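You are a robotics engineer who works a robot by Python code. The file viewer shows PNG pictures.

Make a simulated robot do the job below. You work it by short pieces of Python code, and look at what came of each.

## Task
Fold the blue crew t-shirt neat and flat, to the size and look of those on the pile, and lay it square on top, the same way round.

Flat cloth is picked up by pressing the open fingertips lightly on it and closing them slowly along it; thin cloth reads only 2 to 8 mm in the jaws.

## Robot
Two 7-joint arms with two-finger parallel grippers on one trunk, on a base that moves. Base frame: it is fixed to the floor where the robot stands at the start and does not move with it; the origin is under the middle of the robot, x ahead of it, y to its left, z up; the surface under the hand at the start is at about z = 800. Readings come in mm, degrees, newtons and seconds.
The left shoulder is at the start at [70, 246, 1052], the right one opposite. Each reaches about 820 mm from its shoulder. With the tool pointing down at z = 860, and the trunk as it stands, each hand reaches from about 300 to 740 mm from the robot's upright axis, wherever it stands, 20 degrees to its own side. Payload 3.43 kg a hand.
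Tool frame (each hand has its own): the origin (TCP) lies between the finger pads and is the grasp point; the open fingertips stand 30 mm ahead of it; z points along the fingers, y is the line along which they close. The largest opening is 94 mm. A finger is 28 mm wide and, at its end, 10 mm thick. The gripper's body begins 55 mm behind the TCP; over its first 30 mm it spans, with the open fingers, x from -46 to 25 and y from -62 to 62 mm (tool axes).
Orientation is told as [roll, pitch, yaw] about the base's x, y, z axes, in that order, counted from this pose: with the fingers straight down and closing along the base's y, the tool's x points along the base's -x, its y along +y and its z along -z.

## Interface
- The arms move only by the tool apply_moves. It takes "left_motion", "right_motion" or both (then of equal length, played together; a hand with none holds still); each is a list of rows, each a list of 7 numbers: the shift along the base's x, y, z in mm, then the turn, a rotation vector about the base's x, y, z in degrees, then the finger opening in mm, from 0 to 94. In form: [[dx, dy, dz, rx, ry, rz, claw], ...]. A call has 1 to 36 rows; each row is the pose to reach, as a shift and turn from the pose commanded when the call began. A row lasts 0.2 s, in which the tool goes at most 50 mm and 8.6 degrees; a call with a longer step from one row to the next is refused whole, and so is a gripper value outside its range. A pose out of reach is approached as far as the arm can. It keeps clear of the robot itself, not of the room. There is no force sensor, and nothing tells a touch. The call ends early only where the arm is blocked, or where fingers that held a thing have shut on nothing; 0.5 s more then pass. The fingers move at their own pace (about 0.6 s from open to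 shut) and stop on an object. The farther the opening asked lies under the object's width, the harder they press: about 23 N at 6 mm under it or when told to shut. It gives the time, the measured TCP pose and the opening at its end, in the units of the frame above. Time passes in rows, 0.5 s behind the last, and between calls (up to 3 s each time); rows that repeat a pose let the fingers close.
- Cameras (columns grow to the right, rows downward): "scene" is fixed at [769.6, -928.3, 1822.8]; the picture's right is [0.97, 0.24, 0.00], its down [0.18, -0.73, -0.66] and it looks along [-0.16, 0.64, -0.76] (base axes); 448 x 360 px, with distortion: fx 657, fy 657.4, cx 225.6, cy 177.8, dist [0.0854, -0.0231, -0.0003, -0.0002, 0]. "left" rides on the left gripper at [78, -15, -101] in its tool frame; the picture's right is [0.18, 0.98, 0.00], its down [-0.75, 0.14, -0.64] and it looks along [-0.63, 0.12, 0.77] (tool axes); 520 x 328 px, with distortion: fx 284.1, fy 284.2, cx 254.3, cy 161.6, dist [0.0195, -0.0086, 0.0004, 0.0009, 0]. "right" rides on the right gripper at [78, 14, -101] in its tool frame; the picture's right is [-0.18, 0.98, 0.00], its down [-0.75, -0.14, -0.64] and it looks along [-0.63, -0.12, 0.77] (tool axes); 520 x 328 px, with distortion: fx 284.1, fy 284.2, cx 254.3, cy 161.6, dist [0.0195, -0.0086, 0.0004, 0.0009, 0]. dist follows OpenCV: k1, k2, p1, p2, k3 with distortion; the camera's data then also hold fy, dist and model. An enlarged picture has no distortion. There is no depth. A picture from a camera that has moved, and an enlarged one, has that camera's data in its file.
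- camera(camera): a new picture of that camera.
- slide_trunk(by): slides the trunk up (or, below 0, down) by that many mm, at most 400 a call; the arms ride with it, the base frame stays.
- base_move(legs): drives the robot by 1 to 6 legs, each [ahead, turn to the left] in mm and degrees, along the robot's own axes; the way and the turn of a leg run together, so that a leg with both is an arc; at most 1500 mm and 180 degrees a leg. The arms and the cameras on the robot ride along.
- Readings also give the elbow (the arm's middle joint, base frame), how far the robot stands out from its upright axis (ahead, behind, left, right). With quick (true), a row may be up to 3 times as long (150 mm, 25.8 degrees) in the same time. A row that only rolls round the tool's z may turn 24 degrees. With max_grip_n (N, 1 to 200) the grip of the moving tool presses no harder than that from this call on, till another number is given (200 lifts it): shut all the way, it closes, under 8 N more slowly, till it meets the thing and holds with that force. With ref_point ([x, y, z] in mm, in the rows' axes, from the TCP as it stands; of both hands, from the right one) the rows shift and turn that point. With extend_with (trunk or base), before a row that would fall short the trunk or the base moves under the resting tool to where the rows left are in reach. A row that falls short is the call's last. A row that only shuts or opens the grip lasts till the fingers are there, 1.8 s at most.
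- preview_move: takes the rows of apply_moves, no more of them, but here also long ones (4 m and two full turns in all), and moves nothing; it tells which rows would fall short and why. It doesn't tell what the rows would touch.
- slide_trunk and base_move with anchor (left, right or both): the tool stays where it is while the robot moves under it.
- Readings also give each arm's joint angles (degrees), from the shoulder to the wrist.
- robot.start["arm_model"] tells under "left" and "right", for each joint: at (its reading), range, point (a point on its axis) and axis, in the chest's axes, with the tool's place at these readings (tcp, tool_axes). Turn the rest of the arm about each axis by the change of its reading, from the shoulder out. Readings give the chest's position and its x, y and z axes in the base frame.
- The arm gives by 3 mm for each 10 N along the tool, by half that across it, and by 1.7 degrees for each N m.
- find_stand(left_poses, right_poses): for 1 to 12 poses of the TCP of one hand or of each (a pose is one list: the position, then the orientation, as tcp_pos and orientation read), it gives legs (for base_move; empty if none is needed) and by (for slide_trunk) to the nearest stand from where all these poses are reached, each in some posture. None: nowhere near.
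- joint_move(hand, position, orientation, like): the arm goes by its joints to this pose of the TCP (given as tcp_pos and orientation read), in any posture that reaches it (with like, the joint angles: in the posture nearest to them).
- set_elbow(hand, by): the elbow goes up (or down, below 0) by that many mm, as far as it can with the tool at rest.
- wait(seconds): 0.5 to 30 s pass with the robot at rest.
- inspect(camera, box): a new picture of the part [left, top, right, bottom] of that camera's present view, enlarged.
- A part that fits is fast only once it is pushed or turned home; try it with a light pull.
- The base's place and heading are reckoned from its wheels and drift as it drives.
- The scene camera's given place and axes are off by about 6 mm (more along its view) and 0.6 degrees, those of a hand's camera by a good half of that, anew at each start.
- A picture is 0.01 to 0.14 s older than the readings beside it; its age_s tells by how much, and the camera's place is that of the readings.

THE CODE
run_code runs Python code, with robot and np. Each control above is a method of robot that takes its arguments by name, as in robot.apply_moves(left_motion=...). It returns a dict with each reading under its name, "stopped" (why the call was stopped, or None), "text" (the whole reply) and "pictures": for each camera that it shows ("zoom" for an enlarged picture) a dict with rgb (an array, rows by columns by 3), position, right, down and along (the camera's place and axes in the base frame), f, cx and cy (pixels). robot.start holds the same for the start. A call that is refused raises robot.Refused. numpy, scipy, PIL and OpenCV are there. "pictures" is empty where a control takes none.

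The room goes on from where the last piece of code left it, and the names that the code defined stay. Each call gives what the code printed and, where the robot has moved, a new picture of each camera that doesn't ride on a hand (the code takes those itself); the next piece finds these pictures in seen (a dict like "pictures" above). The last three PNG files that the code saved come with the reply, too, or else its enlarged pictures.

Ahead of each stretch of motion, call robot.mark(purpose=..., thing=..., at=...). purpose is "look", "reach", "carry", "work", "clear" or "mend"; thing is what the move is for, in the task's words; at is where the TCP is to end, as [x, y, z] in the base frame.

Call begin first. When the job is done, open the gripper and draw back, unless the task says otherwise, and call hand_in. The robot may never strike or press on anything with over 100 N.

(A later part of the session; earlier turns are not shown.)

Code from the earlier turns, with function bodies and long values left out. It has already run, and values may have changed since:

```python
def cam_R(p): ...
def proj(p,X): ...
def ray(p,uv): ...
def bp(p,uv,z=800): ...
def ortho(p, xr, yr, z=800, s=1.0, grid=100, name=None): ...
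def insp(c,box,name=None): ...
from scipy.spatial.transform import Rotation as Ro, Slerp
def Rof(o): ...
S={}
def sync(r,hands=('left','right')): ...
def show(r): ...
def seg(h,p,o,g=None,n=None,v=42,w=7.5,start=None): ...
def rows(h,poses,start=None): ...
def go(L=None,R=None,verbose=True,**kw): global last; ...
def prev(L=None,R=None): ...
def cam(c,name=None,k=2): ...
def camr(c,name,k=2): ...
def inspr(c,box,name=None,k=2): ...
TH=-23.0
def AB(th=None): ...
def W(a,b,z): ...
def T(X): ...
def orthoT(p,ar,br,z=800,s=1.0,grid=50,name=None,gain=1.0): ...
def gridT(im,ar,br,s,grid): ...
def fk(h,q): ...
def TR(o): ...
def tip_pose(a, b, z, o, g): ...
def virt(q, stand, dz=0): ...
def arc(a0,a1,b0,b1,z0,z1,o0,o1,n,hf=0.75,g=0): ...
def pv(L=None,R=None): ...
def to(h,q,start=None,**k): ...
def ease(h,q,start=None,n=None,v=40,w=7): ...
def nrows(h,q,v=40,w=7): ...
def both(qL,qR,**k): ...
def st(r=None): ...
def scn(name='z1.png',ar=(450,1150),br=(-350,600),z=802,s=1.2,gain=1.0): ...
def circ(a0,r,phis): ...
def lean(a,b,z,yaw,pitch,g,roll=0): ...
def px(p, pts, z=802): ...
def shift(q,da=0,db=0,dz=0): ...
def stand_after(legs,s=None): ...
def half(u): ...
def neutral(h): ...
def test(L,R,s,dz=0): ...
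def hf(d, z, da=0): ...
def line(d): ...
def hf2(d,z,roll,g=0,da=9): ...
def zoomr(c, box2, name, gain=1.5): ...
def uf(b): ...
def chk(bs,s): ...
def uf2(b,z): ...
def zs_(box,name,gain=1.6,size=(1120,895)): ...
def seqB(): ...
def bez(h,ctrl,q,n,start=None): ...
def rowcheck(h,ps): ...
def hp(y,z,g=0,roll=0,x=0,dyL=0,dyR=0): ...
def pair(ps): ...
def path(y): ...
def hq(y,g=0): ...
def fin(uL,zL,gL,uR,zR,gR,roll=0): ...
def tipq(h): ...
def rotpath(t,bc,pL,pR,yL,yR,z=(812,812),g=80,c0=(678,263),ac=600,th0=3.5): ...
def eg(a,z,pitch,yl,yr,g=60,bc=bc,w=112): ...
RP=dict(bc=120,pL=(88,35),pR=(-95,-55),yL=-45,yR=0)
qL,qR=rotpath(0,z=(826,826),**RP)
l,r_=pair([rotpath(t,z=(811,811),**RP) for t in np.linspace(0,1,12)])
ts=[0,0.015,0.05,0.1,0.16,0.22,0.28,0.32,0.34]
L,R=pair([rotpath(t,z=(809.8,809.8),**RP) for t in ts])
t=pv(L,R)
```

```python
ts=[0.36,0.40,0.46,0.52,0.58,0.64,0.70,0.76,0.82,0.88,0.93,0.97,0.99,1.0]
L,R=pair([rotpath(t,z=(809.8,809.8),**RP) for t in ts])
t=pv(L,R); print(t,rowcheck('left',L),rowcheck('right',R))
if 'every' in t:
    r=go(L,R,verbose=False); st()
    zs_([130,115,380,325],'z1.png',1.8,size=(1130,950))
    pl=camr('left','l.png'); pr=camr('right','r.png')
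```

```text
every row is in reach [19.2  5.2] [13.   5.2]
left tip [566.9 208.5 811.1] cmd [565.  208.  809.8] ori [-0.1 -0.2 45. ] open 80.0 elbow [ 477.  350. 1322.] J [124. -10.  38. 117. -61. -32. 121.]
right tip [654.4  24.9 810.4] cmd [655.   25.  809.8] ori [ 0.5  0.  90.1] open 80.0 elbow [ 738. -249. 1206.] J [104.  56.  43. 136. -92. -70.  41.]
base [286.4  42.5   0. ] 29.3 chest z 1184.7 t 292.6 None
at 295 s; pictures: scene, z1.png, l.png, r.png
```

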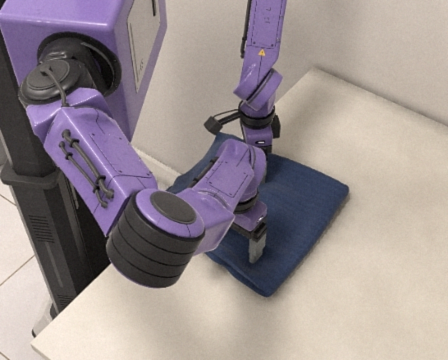

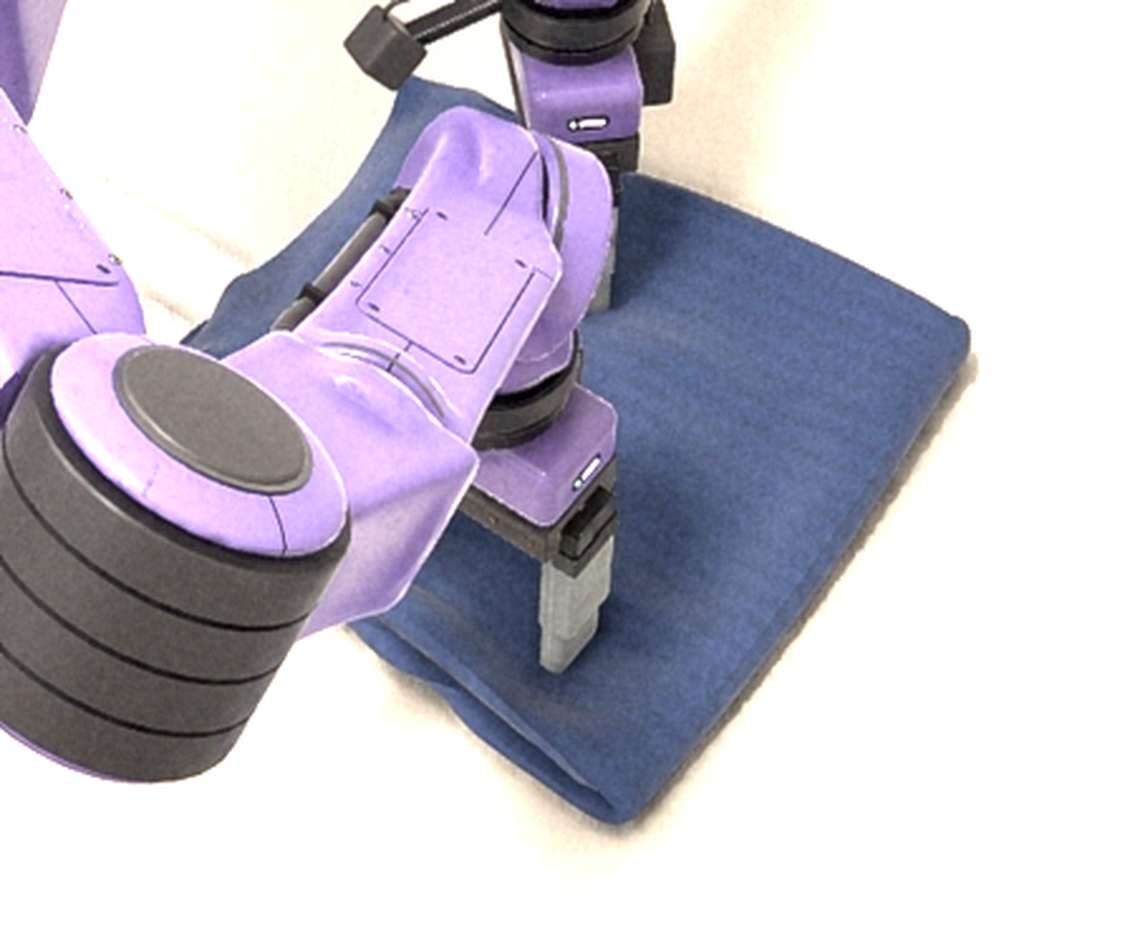

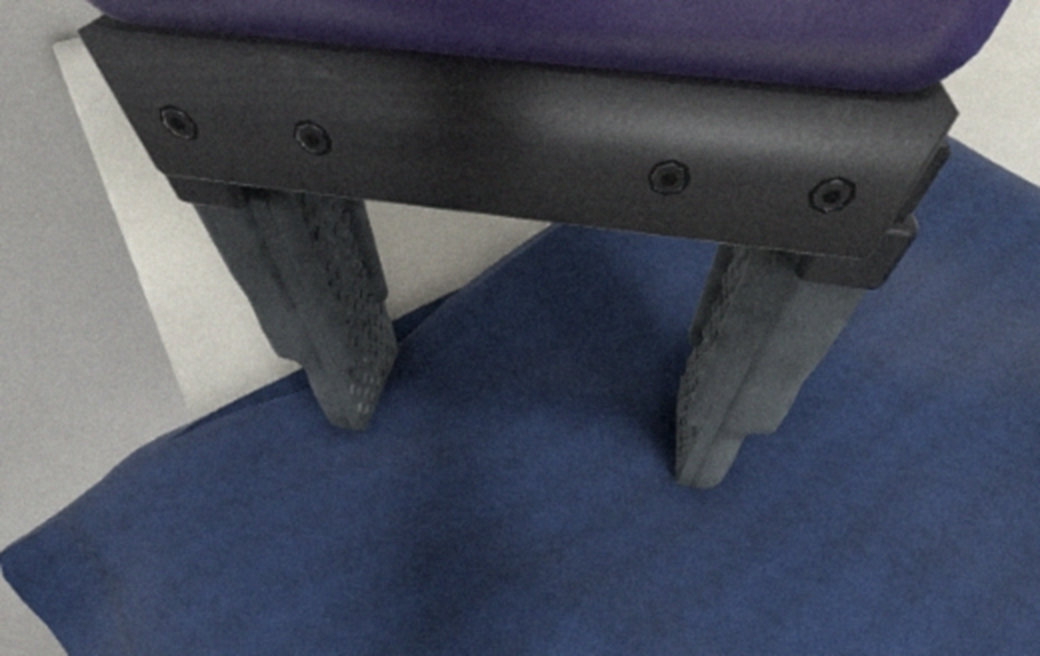

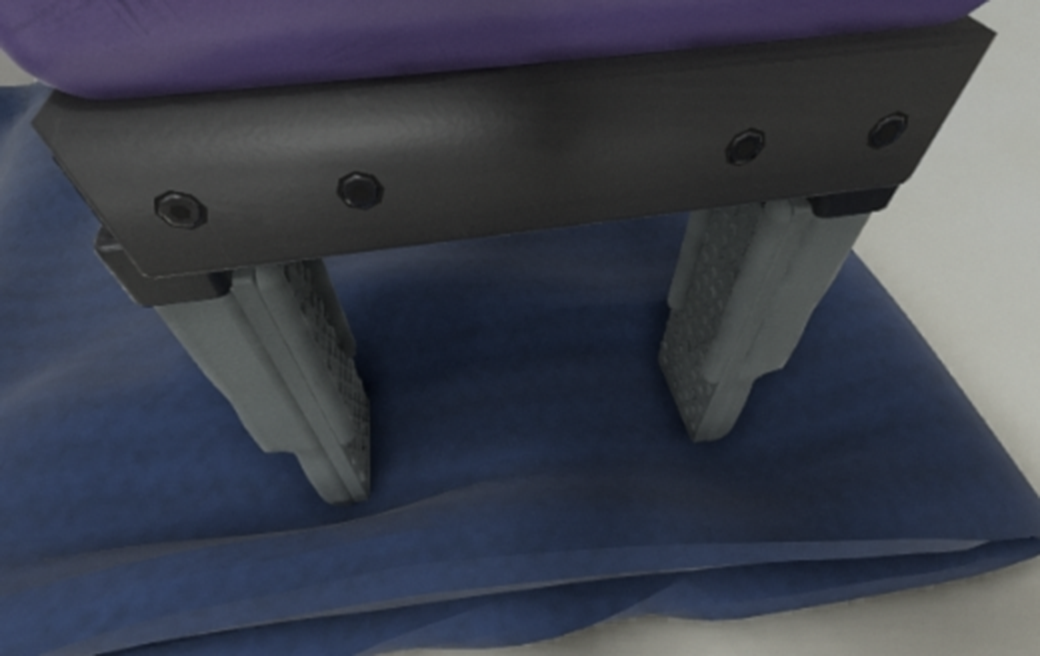

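```python
print(px(pl,[(56,48),(120,220),(188,405)],800))
for z in (790,800,810,820): print(z,px(pl,[(2,560),(66,652)],z))
p=scn('z2.png',ar=(400,850),br=(-80,330),z=812,s=2.2,gain=1.3)
```

```text
[[489.2 557.7 800. ]
 [490.5 377.8 800. ]
 [491.1 275.1 800. ]]
790 [[438.1 262.  790. ]
 [448.8 229.  790. ]]
800 [[443.6 254.1 800. ]
 [453.6 223.3 800. ]]
810 [[449.1 246.3 810. ]
 [458.4 217.7 810. ]]
820 [[454.6 238.5 820. ]
 [463.3 212.  820. ]]
at 298 s; pictures: z2.png
```

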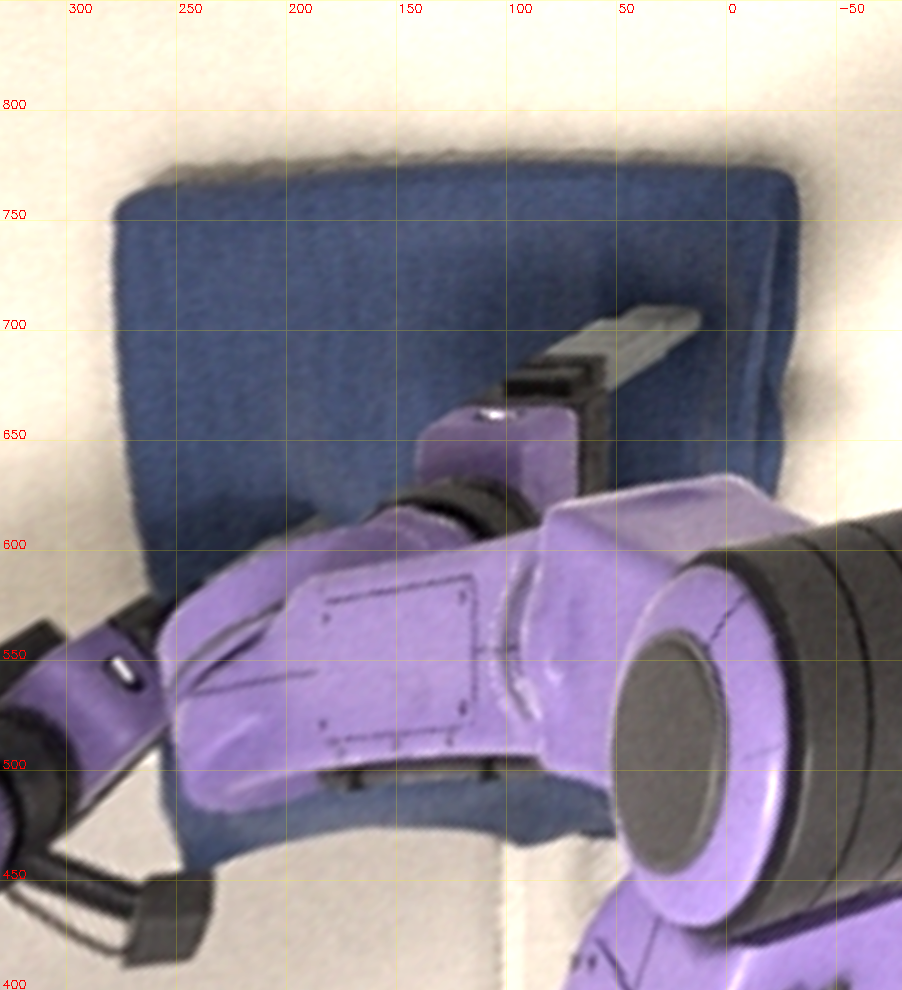

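```python
for legs in ([[-50,-29],[-270,0]],[[-30,-33],[-290,4]]):
    s=stand_after(legs)
    L,R=pair([eg(420,830,-70,-90,90),eg(420,800,-90,-90,90),eg(490,805,-90,-90,90),eg(520,900,-60,-90,90),eg(560,1000,-30,-90,90),eg(560,1180,-10,-90,90)])
    print(s,test(L,R,s))
l0,r0=S['left'],S['right']
L=[shift(l0,da=d) for d in(-3,-8,-10,-10)]; R=[shift(r0,da=d) for d in(-3,-8,-10,-10)]
def yawed(q,y): return dict(p=q['p'],R=Ro.from_euler('z',y,degrees=True)*q['R'],g=q['g'])
for dz,y in ((6,0),(22,0),(48,-5),(76,-13),(96,-21),(104,-26)):
    L.append(yawed(shift(l0,da=-10,dz=dz),y)); R.append(shift(r0,da=-10,dz=dz))
t=pv(L,R); print(t,rowcheck('left',L),rowcheck('right',R))
if 'every' in t:
    r=go(L[:4],R[:4],verbose=False)
    robot.mark(purpose='clear',thing='folded blue t-shirt',at=L[-1]['p'].tolist())
    r=go(L[4:],R[4:],verbose=False); st()
    pl=camr('left','l.png'); pr=camr('right','r.png')
```

```text
(np.float64(-31.5), np.float64(28.4), 0.3) l 7 the arm would meet the robot 111.0
(np.float64(-32.3), np.float64(44.5), 0.3) l 7 the arm would meet the robot 123.0
right hand would fall short: row 9, 10 (row 9: joint 4 at its end (1 is at the shoulder); short by 17.0 mm and 0.0 degrees; the last pose is in reach with the trunk moved [28.  8.] [28.  0.]
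at 302 s; pictures: scene
```

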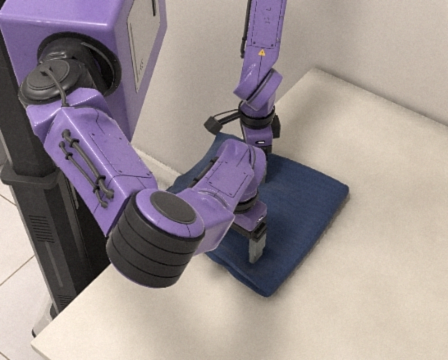

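```python
L=[shift(l0,da=d) for d in(-3,-8,-10,-10)]; R=[shift(r0,da=d) for d in(-3,-8,-10,-10)]
for dz,y,db in ((6,0,0),(22,0,0),(44,-5,6),(62,-13,16),(74,-21,26),(80,-26,30)):
    L.append(yawed(shift(l0,da=-10+db,db=db,dz=dz),y)); R.append(shift(r0,da=-10+db/2,db=db,dz=dz))
t=pv(L,R); print(t,rowcheck('left',L),rowcheck('right',R))
if 'every' in t:
    r=go(L[:4],R[:4],verbose=False)
    robot.mark(purpose='clear',thing='folded blue t-shirt',at=L[-1]['p'].tolist())
    r=go(L[4:],R[4:],verbose=False); st()
    pl=camr('left','l.png'); pr=camr('right','r.png')
for legs in ([[-50,-29],[-270,0]],[[-20,-44],[-310,15]],[[-20,-50],[-310,21]]):
    s=stand_after(legs)
    for top in (eg(560,1130,-10,-90,90),eg(560,1180,-30,-90,90),eg(560,1180,-45,-90,90)):
        L,R=pair([eg(420,830,-70,-90,90),eg(420,800,-90,-90,90),eg(490,805,-90,-90,90),eg(520,900,-70,-90,90),eg(560,1000,-50,-90,90),top])
        print(s,test(L,R,s))
```

```text
every row is in reach [23.6  8. ] [23.  0.]
left tip [585.4 237.9 889.7] cmd [585.  238.  889.8] ori [-0.2 -0.1 19.1] open 80.0 elbow [ 431.  428. 1340.] J [127.   8.  47. 120. -54. -52.  90.]
right tip [659.9  54.2 890.3] cmd [660.   55.  889.8] ori [ 0.4  0.  90.1] open 80.3 elbow [ 734. -244. 1247.] J [115.  54.  50. 138. -72. -78.  41.]
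base [286.4  42.5   0. ] 29.3 chest z 1184.0 t 308.6 None
(np.float64(-31.5), np.float64(28.4), 0.3) l 7 the arm would meet the robot 46.0
(np.float64(-31.5), np.float64(28.4), 0.3) ok
(np.float64(-31.5), np.float64(28.4), 0.3) l 7 joint 1 at its end (1 is at  54.0
(np.float64(-39.7), np.float64(78.7), 0.3) ok
(np.float64(-39.7), np.float64(78.7), 0.3) ok
(np.float64(-39.7), np.float64(78.7), 0.3) ok
(np.float64(-36.3), np.float64(95.6), 0.3) ok
(np.float64(-36.3), np.float64(95.6), 0.3) ok
(np.float64(-36.3), np.float64(95.6), 0.3) ok
at 309 s; pictures: scene, l.png, r.png
```

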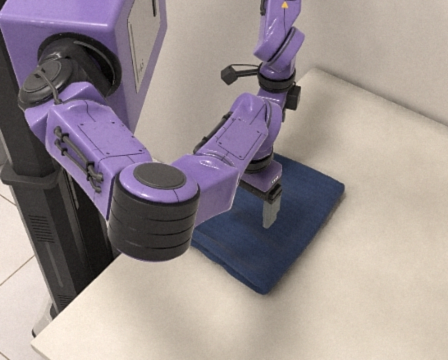

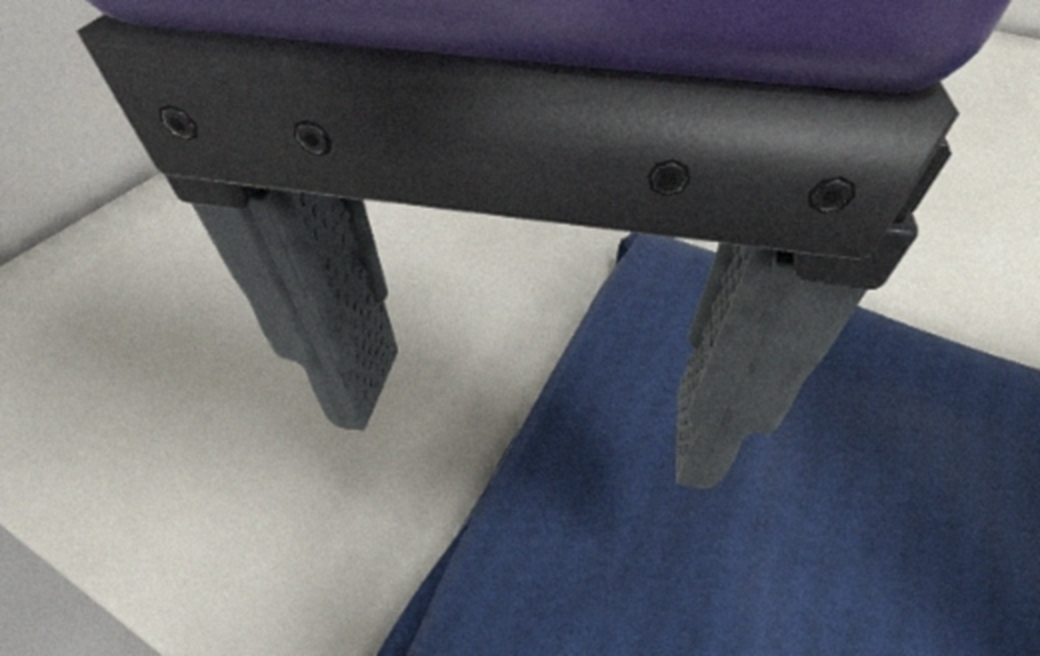

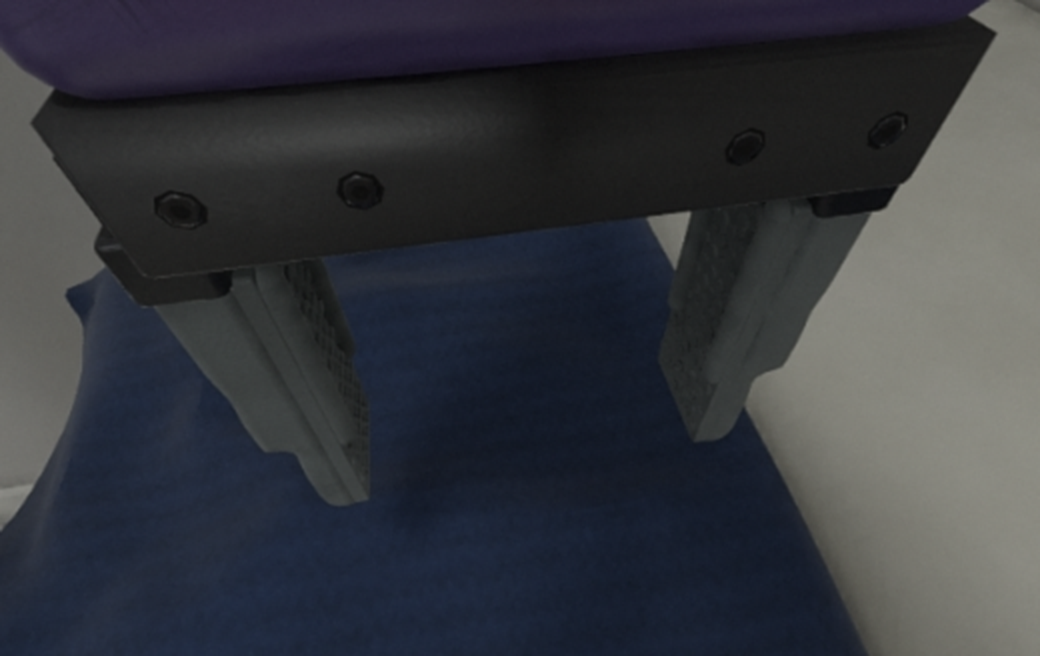

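```python
robot.mark(purpose='reach',thing='folded blue t-shirt: collar-end corners',at=W(460,232,808).tolist())
r=robot.base_move(legs=[[-20,-44],[-310,15]]); last=r; print(r['stopped']); sync(r); S['left']['g']=80; S['right']['g']=80; st()
p=scn('z2.png',ar=(400,850),br=(-80,330),z=812,s=2.2,gain=1.3)
zs_([130,115,380,325],'z1.png',1.8,size=(1130,950))
pr=camr('right','r.png')
```

```text
None
left tip [317.3 105.8 889.6] cmd [317.3 105.8 889.6] ori [-0.1 -0.2 -9.4] open 80.0 elbow [ 274.  345. 1341.] J [127.   8.  47. 119. -53. -51.  90.]
right tip [294.7 -90.6 890.1] cmd [294.7 -90.6 890.1] ori [ 0.4  0.  61.5] open 80.3 elbow [ 219. -387. 1247.] J [115.  54.  50. 138. -72. -78.  41.]
base [-36.8  72.9   0. ] 0.7 chest z 1184.0 t 313.4 None
at 313 s; pictures: scene, z2.png, z1.png, r.png
```

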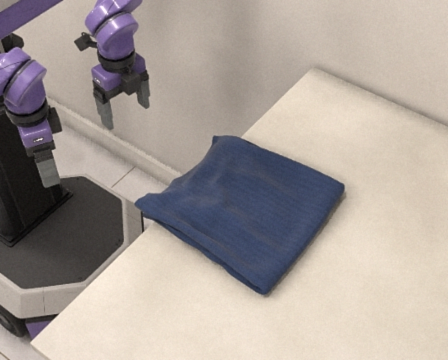

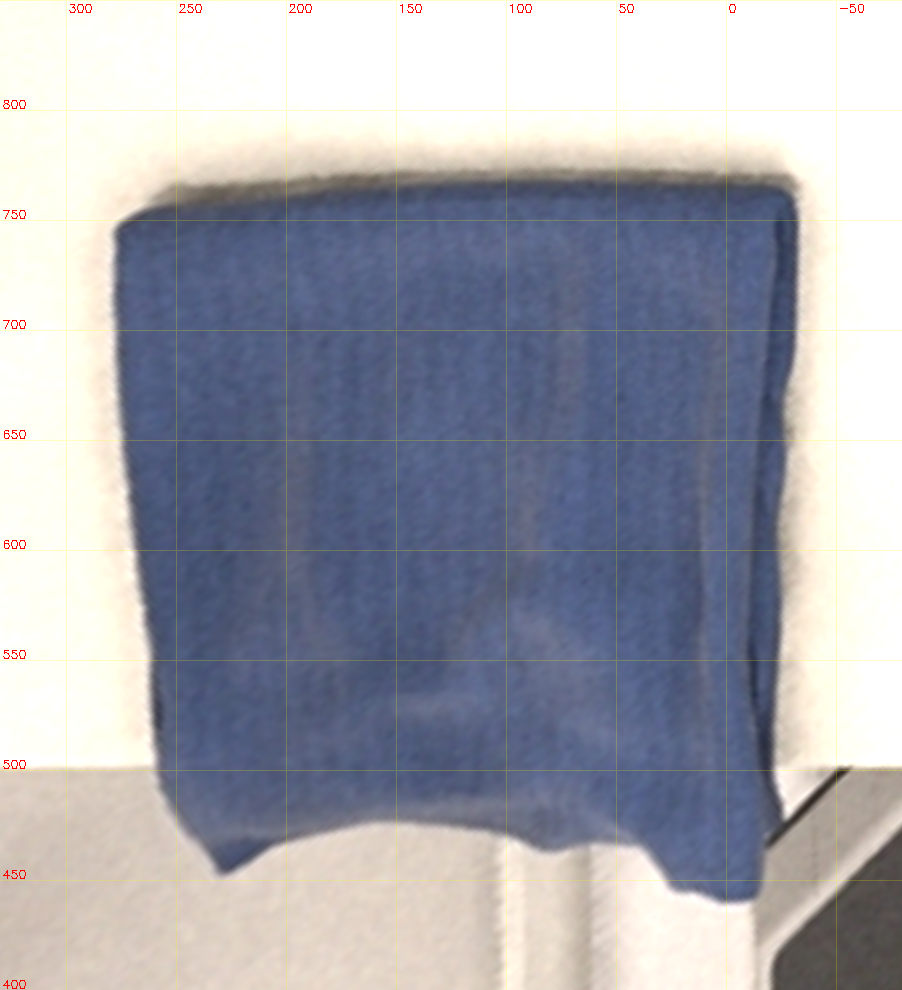

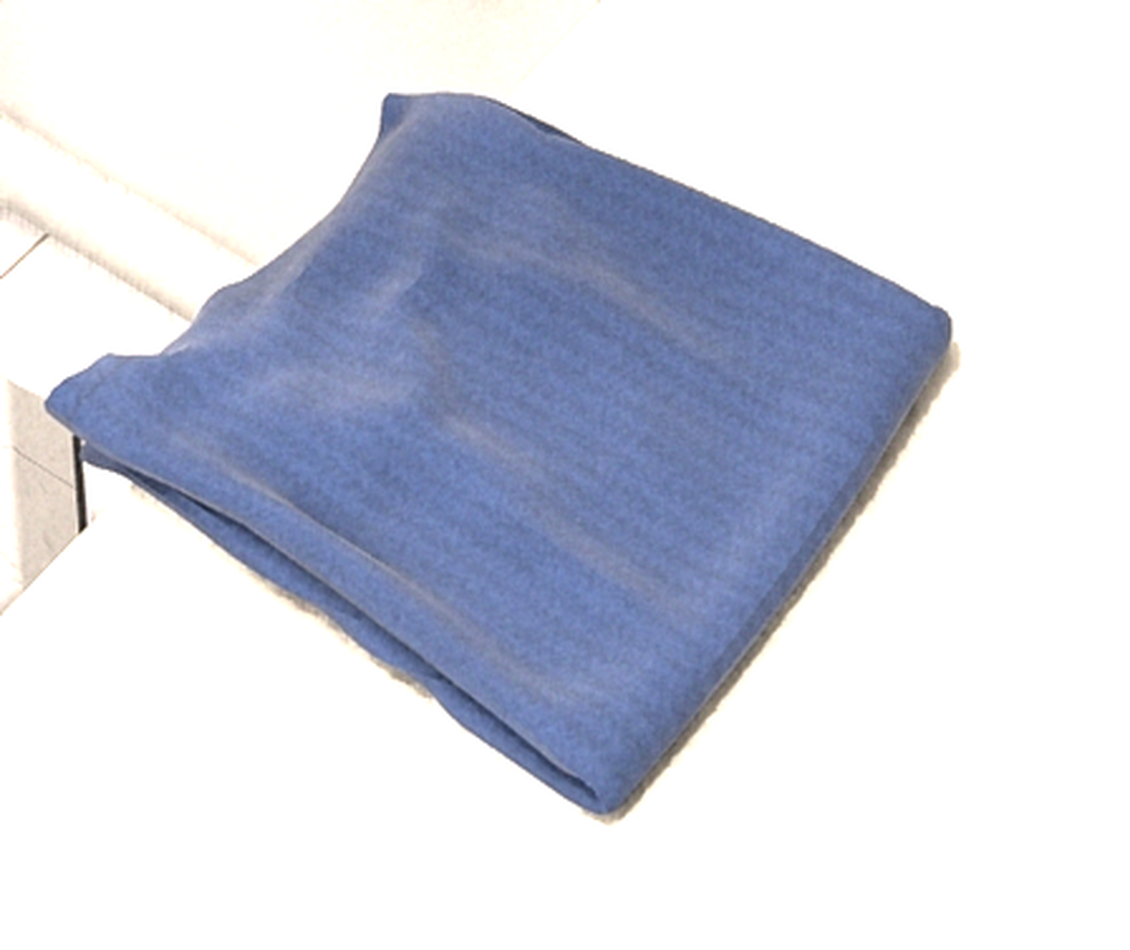

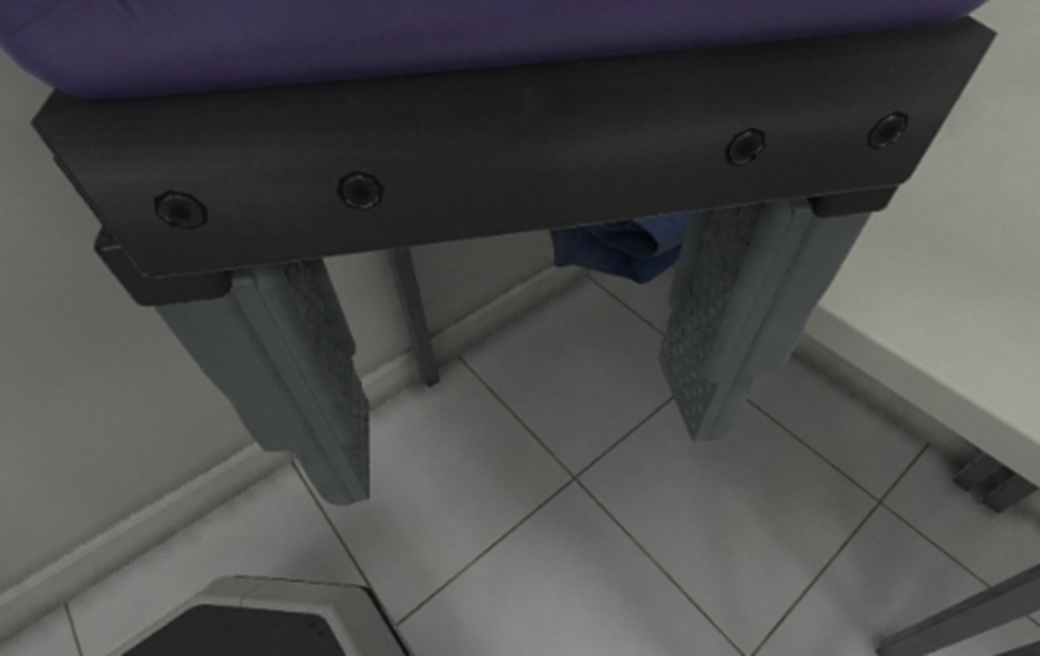

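```python
qL=lean(395,226,798,-90,-90,88); qR=lean(395,10,798,90,-90,88)
L=bez('left',W(330,215,860),qL,20); R=bez('right',W(320,-20,860),qR,20)
ext=[eg(484,800,-90,-90,90,bc=118,w=108)]
t=pv(L+[ext[0][0]],R+[ext[0][1]]); print(t,rowcheck('left',L),rowcheck('right',R))
if 'every' in t and rowcheck('left',L)[1]<8.6:
    r=go(L,R,verbose=False); st()
    zs_([60,90,300,290],'z1.png',1.3,size=(1130,940))
    pl=camr('left','l.png'); pr=camr('right','r.png')
```

```text
every row is in reach [12.   7.4] [11.3  6.1]
left tip [395.1 226.1 797.2] cmd [395. 226. 798.] ori [ 89.8   0.2 -90. ] open 89.0 elbow [ 303.  262. 1106.] J [  80.  -12.    8.  106.  -98. -161.  156.]
right tip [395.7  10.  797.3] cmd [395.  10. 798.] ori [-89.9   0.1  90. ] open 89.3 elbow [ 298. -165. 1057.] J [  69.    3.   32.  100. -125. -157.  123.]
base [-36.9  72.9   0. ] 0.7 chest z 1183.8 t 318.1 None
at 318 s; pictures: scene, z1.png, l.png, r.png
```

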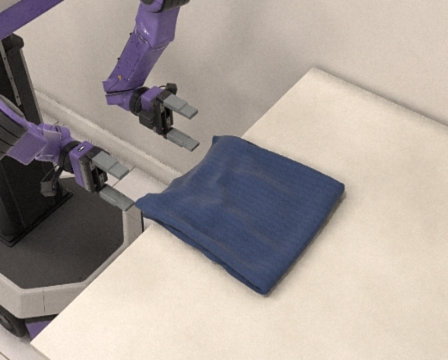

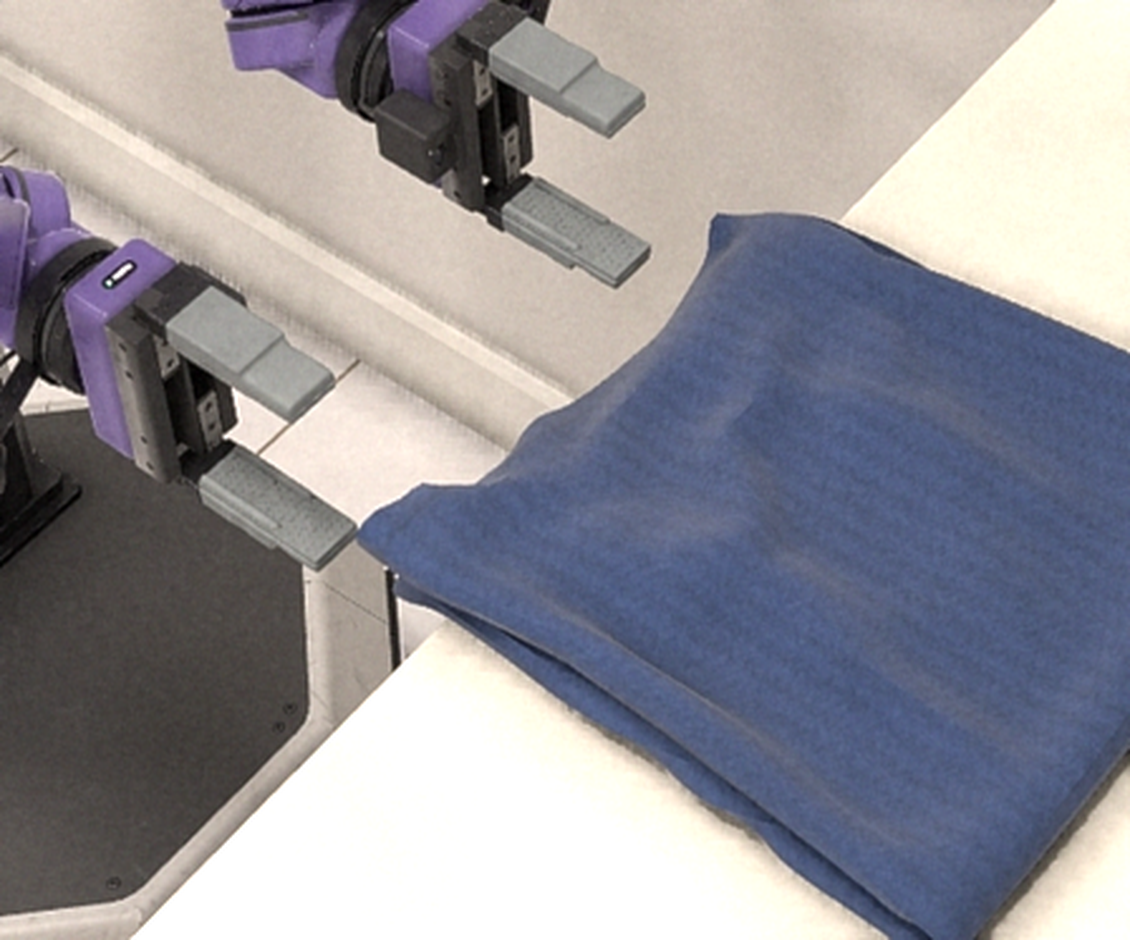

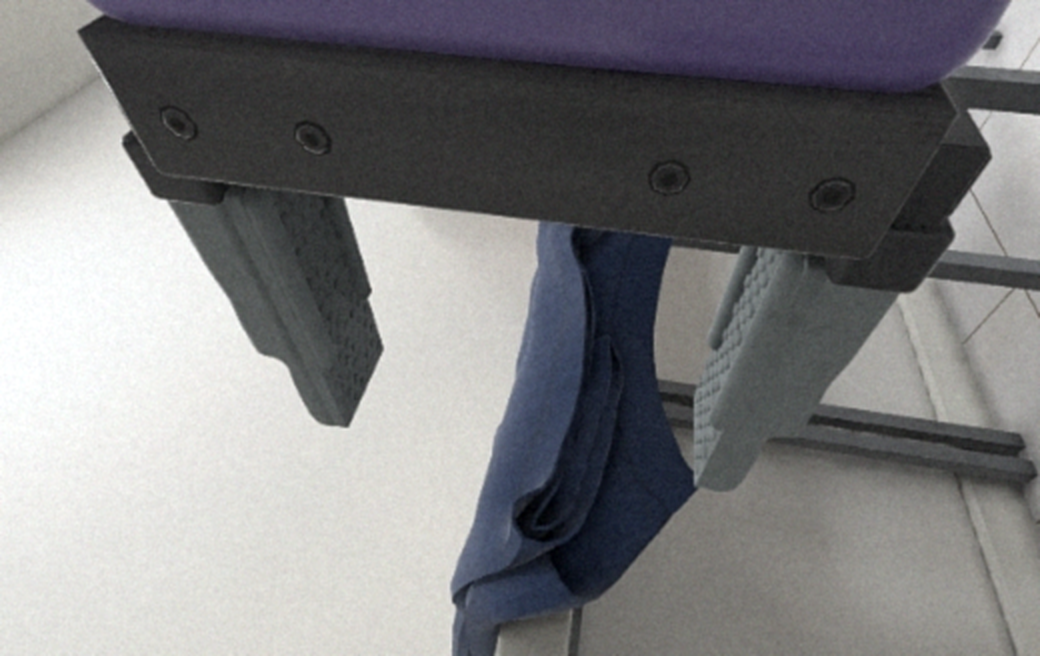

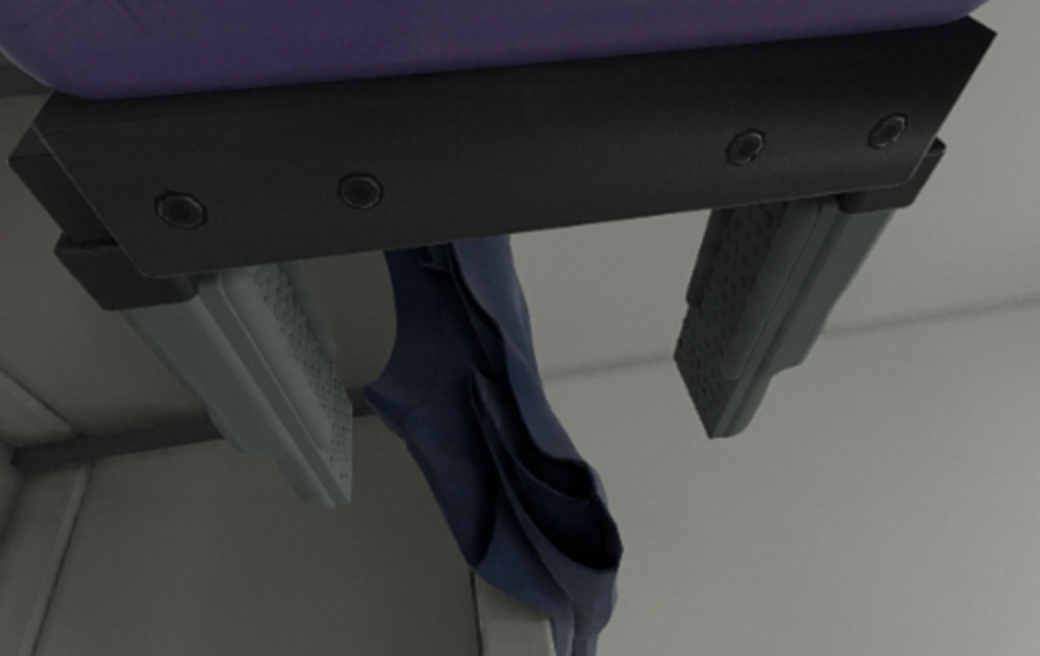

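```python
import cv2
from PIL import Image, ImageDraw
def render_plane(p,origin,ux,uy,xr,yr,s,name,gain=1.5,grid=10):
    # picture of the plane origin+x*ux+y*uy (table frame), x to the right, y up
    xs=np.arange(xr[0],xr[1],1/s); ys=np.arange(yr[1],yr[0],-1/s)
    X,Y=np.meshgrid(xs,ys)
    P=np.array(origin)[None,None]+X[...,None]*np.array(ux)+Y[...,None]*np.array(uy)
    Rz=Ro.from_euler('z',TH,degrees=True); B=Rz.apply(P.reshape(-1,3))
    d=B-np.array(p['position']); x=d@np.array(p['right']); y=d@np.array(p['down']); z=d@np.array(p['along'])
    x/=z; y/=z; k=p.get('dist',[0,0,0,0,0]) or [0]*5; r2=x*x+y*y; f=1+k[0]*r2+k[1]*r2*r2
    xd=x*f+2*k[2]*x*y+k[3]*(r2+2*x*x); yd=y*f+k[2]*(r2+2*y*y)+2*k[3]*x*y
    u=(p['f']*xd+p['cx']).reshape(X.shape); v=(p.get('fy',p['f'])*yd+p['cy']).reshape(X.shape)
    im=cv2.remap(p['rgb'],u.astype('f4'),v.astype('f4'),cv2.INTER_CUBIC)
    im=Image.fromarray(np.clip(im*gain,0,255).astype('u1')); dr=ImageDraw.Draw(im,'RGBA')
    for gx in range(int(np.ceil(xr[0]/grid))*grid,int(xr[1]),grid):
        dr.line([((gx-xr[0])*s,0),((gx-xr[0])*s,im.size[1])],fill=(255,255,0,50)); dr.text(((gx-xr[0])*s+2,2),str(gx),fill=(255,0,0,255))
    for gy in range(int(np.ceil(yr[0]/grid))*grid,int(yr[1]),grid):
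        dr.line([(0,(yr[1]-gy)*s),(im.size[0],(yr[1]-gy)*s)],fill=(255,255,0,50)); dr.text((2,(yr[1]-gy)*s+2),str(gy),fill=(255,0,0,255))
    im.save(name)
print(pl.keys())
render_plane(pl,(0,250,0),(1,0,0),(0,0,1),(380,560),(720,860),6,'l.png',1.5)
render_plane(pr,(0,-18,0),(1,0,0),(0,0,1),(380,560),(720,860),6,'r.png',2.2)
zp=robot.inspect(camera='scene',box=[80,90,270,250])['pictures']['zoom']
orthoT(zp,(330,560),(-60,300),z=752.7,s=3,grid=20,name='z2.png',gain=1.2)
```

```text
dict_keys(['position', 'right', 'down', 'along', 'f', 'cx', 'cy', 'fy', 'dist', 'model', 'age_s', 'rgb'])
Traceback (most recent call last):
  File "code112", line 22, in <module>
    render_plane(pl,(0,250,0),(1,0,0),(0,0,1),(380,560),(720,860),6,'l.png',1.5)
    ~~~~~~~~~~~~^^^^^^^^^^^^^^^^^^^^^^^^^^^^^^^^^^^^^^^^^^^^^^^^^^^^^^^^^^^^^^^^
  File "code112", line 11, in render_plane
    x/=z; y/=z; k=p.get('dist',[0,0,0,0,0]) or [0]*5; r2=x*x+y*y; f=1+k[0]*r2+k[1]*r2*r2
                  ^^^^^^^^^^^^^^^^^^^^^^^^^^^^^^^^^^
ValueError: The truth value of an array with more than one element is ambiguous. Use a.any() or a.all()
at 318 s; pictures: none, as the robot has not moved
```

```python
def projT(p,P):
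    Rz=Ro.from_euler('z',TH,degrees=True); B=Rz.apply(np.array(P,float).reshape(-1,3))
    d=B-np.array(p['position']); x=d@np.array(p['right']); y=d@np.array(p['down']); z=d@np.array(p['along'])
    x=x/z; y=y/z; k=np.array(p['dist']) if 'dist' in p else np.zeros(5); r2=x*x+y*y; f=1+k[0]*r2+k[1]*r2*r2
    xd=x*f+2*k[2]*x*y+k[3]*(r2+2*x*x); yd=y*f+k[2]*(r2+2*y*y)+2*k[3]*x*y
    return p['f']*xd+p['cx'],p.get('fy',p['f'])*yd+p['cy']
def render_plane(p,origin,ux,uy,xr,yr,s,name,gain=1.5,grid=10):
    xs=np.arange(xr[0],xr[1],1/s); ys=np.arange(yr[1],yr[0],-1/s)
    X,Y=np.meshgrid(xs,ys)
    P=np.array(origin)[None,None]+X[...,None]*np.array(ux)+Y[...,None]*np.array(uy)
    u,v=projT(p,P)
    im=cv2.remap(p['rgb'],u.reshape(X.shape).astype('f4'),v.reshape(X.shape).astype('f4'),cv2.INTER_CUBIC)
    im=Image.fromarray(np.clip(im*gain,0,255).astype('u1')); dr=ImageDraw.Draw(im,'RGBA')
    for gx in range(int(np.ceil(xr[0]/grid))*grid,int(xr[1]),grid):
        dr.line([((gx-xr[0])*s,0),((gx-xr[0])*s,im.size[1])],fill=(255,255,0,50)); dr.text(((gx-xr[0])*s+2,2),str(gx),fill=(255,0,0,255))
    for gy in range(int(np.ceil(yr[0]/grid))*grid,int(yr[1]),grid):
        dr.line([(0,(yr[1]-gy)*s),(im.size[0],(yr[1]-gy)*s)],fill=(255,255,0,50)); dr.text((2,(yr[1]-gy)*s+2),str(gy),fill=(255,0,0,255))
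    im.save(name)
# front views, on the plane a=485 (x = -b)
render_plane(pl,(485,0,0),(0,-1,0),(0,0,1),(-290,-60),(720,860),5,'l.png',1.5)
render_plane(pr,(485,0,0),(0,-1,0),(0,0,1),(-170,60),(720,860),5,'r.png',2.2)
zp=robot.inspect(camera='scene',box=[80,90,270,250])['pictures']['zoom']
orthoT(zp,(330,560),(-60,300),z=752.7,s=3,grid=20,name='z2.png',gain=1.2)
```

```text
at 318 s; pictures: l.png, r.png, z2.png
```

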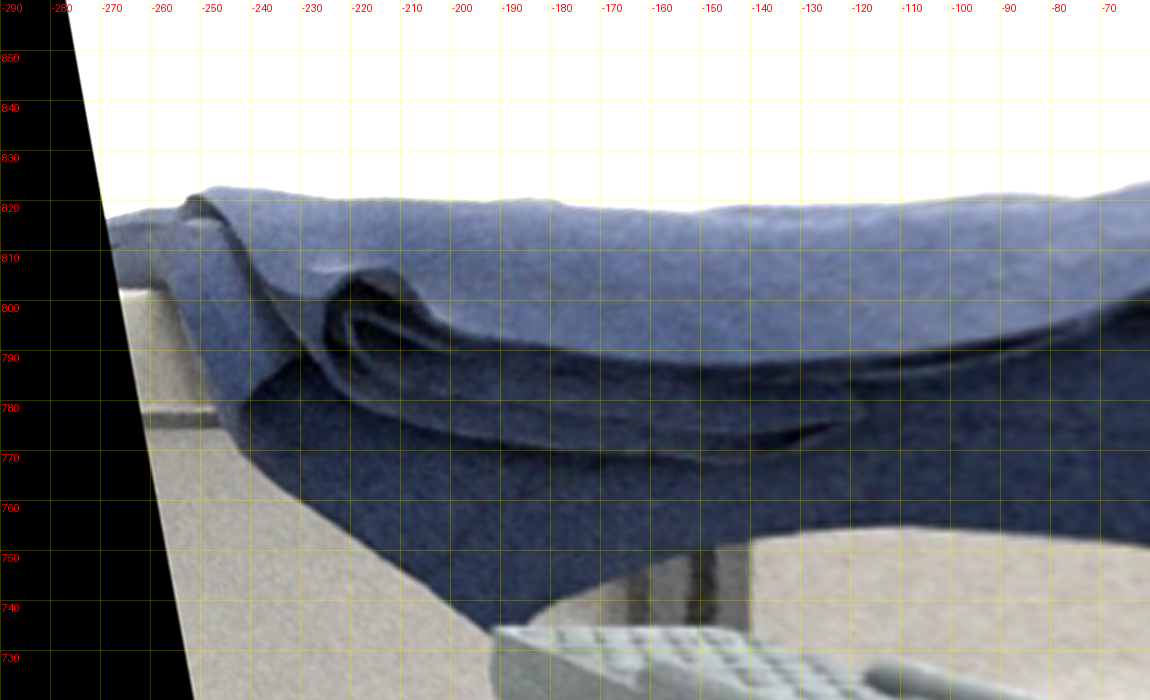

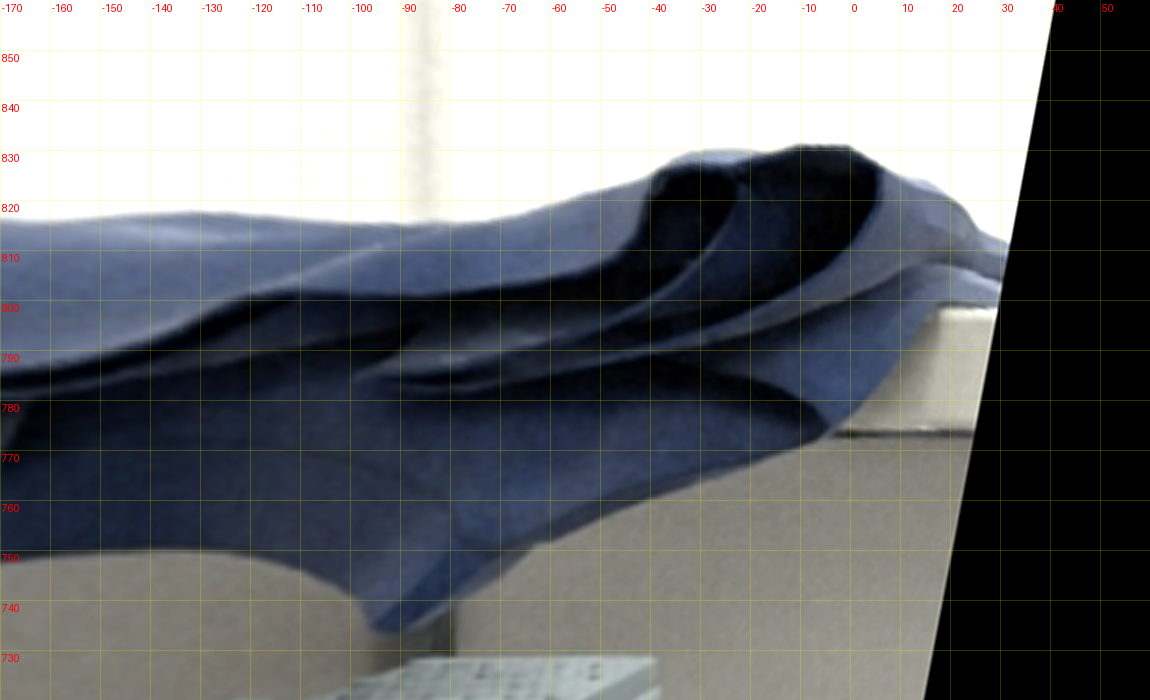

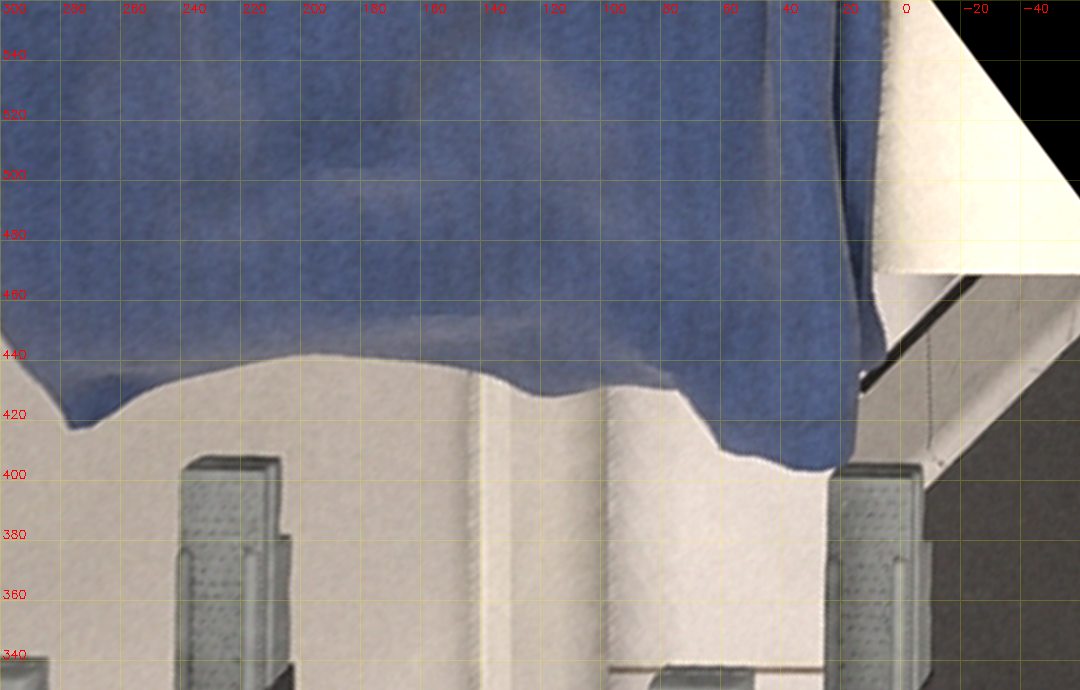

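```python
def jaw(h,a,zl,zu,pitch=-90):
    return lean(a,228 if h=='left' else 7,(zl+zu)/2,-90 if h=='left' else 90,pitch,zu-zl)
L=[jaw('left',a,z,z+94) for a,z in((398,746),(408,739),(426,735),(450,734),(472,734),(486,734),(491,734))]
R=[jaw('right',a,z,z+94) for a,z in((398,749),(406,746),(422,745),(442,745),(462,745),(475,745),(480,745))]
t=pv(L,R); print(t,rowcheck('left',L),rowcheck('right',R))
if 'every' in t:
    r=go(L,R,verbose=False); st()
    zs_([100,100,280,260],'z1.png',1.3,size=(1080,960))
    pl=camr('left','l.png'); pr=camr('right','r.png')
```

```text
every row is in reach [24.  0.] [20.  0.]
left tip [491.9 228.  780.4] cmd [491. 228. 781.] ori [ 89.8   0.1 -90.1] open 94.0 elbow [ 306.  265. 1113.] J [  82.  -12.    6.   91. -126. -125.  128.]
right tip [480.5   7.  791.6] cmd [480.   7. 792.] ori [-89.9   0.2  90.1] open 94.0 elbow [ 310. -119. 1100.] J [  78.   -7.   22.   90. -130. -130.  115.]
base [-36.9  72.9   0. ] 0.7 chest z 1184.2 t 320.1 None
at 320 s; pictures: scene, z1.png, l.png, r.png
```

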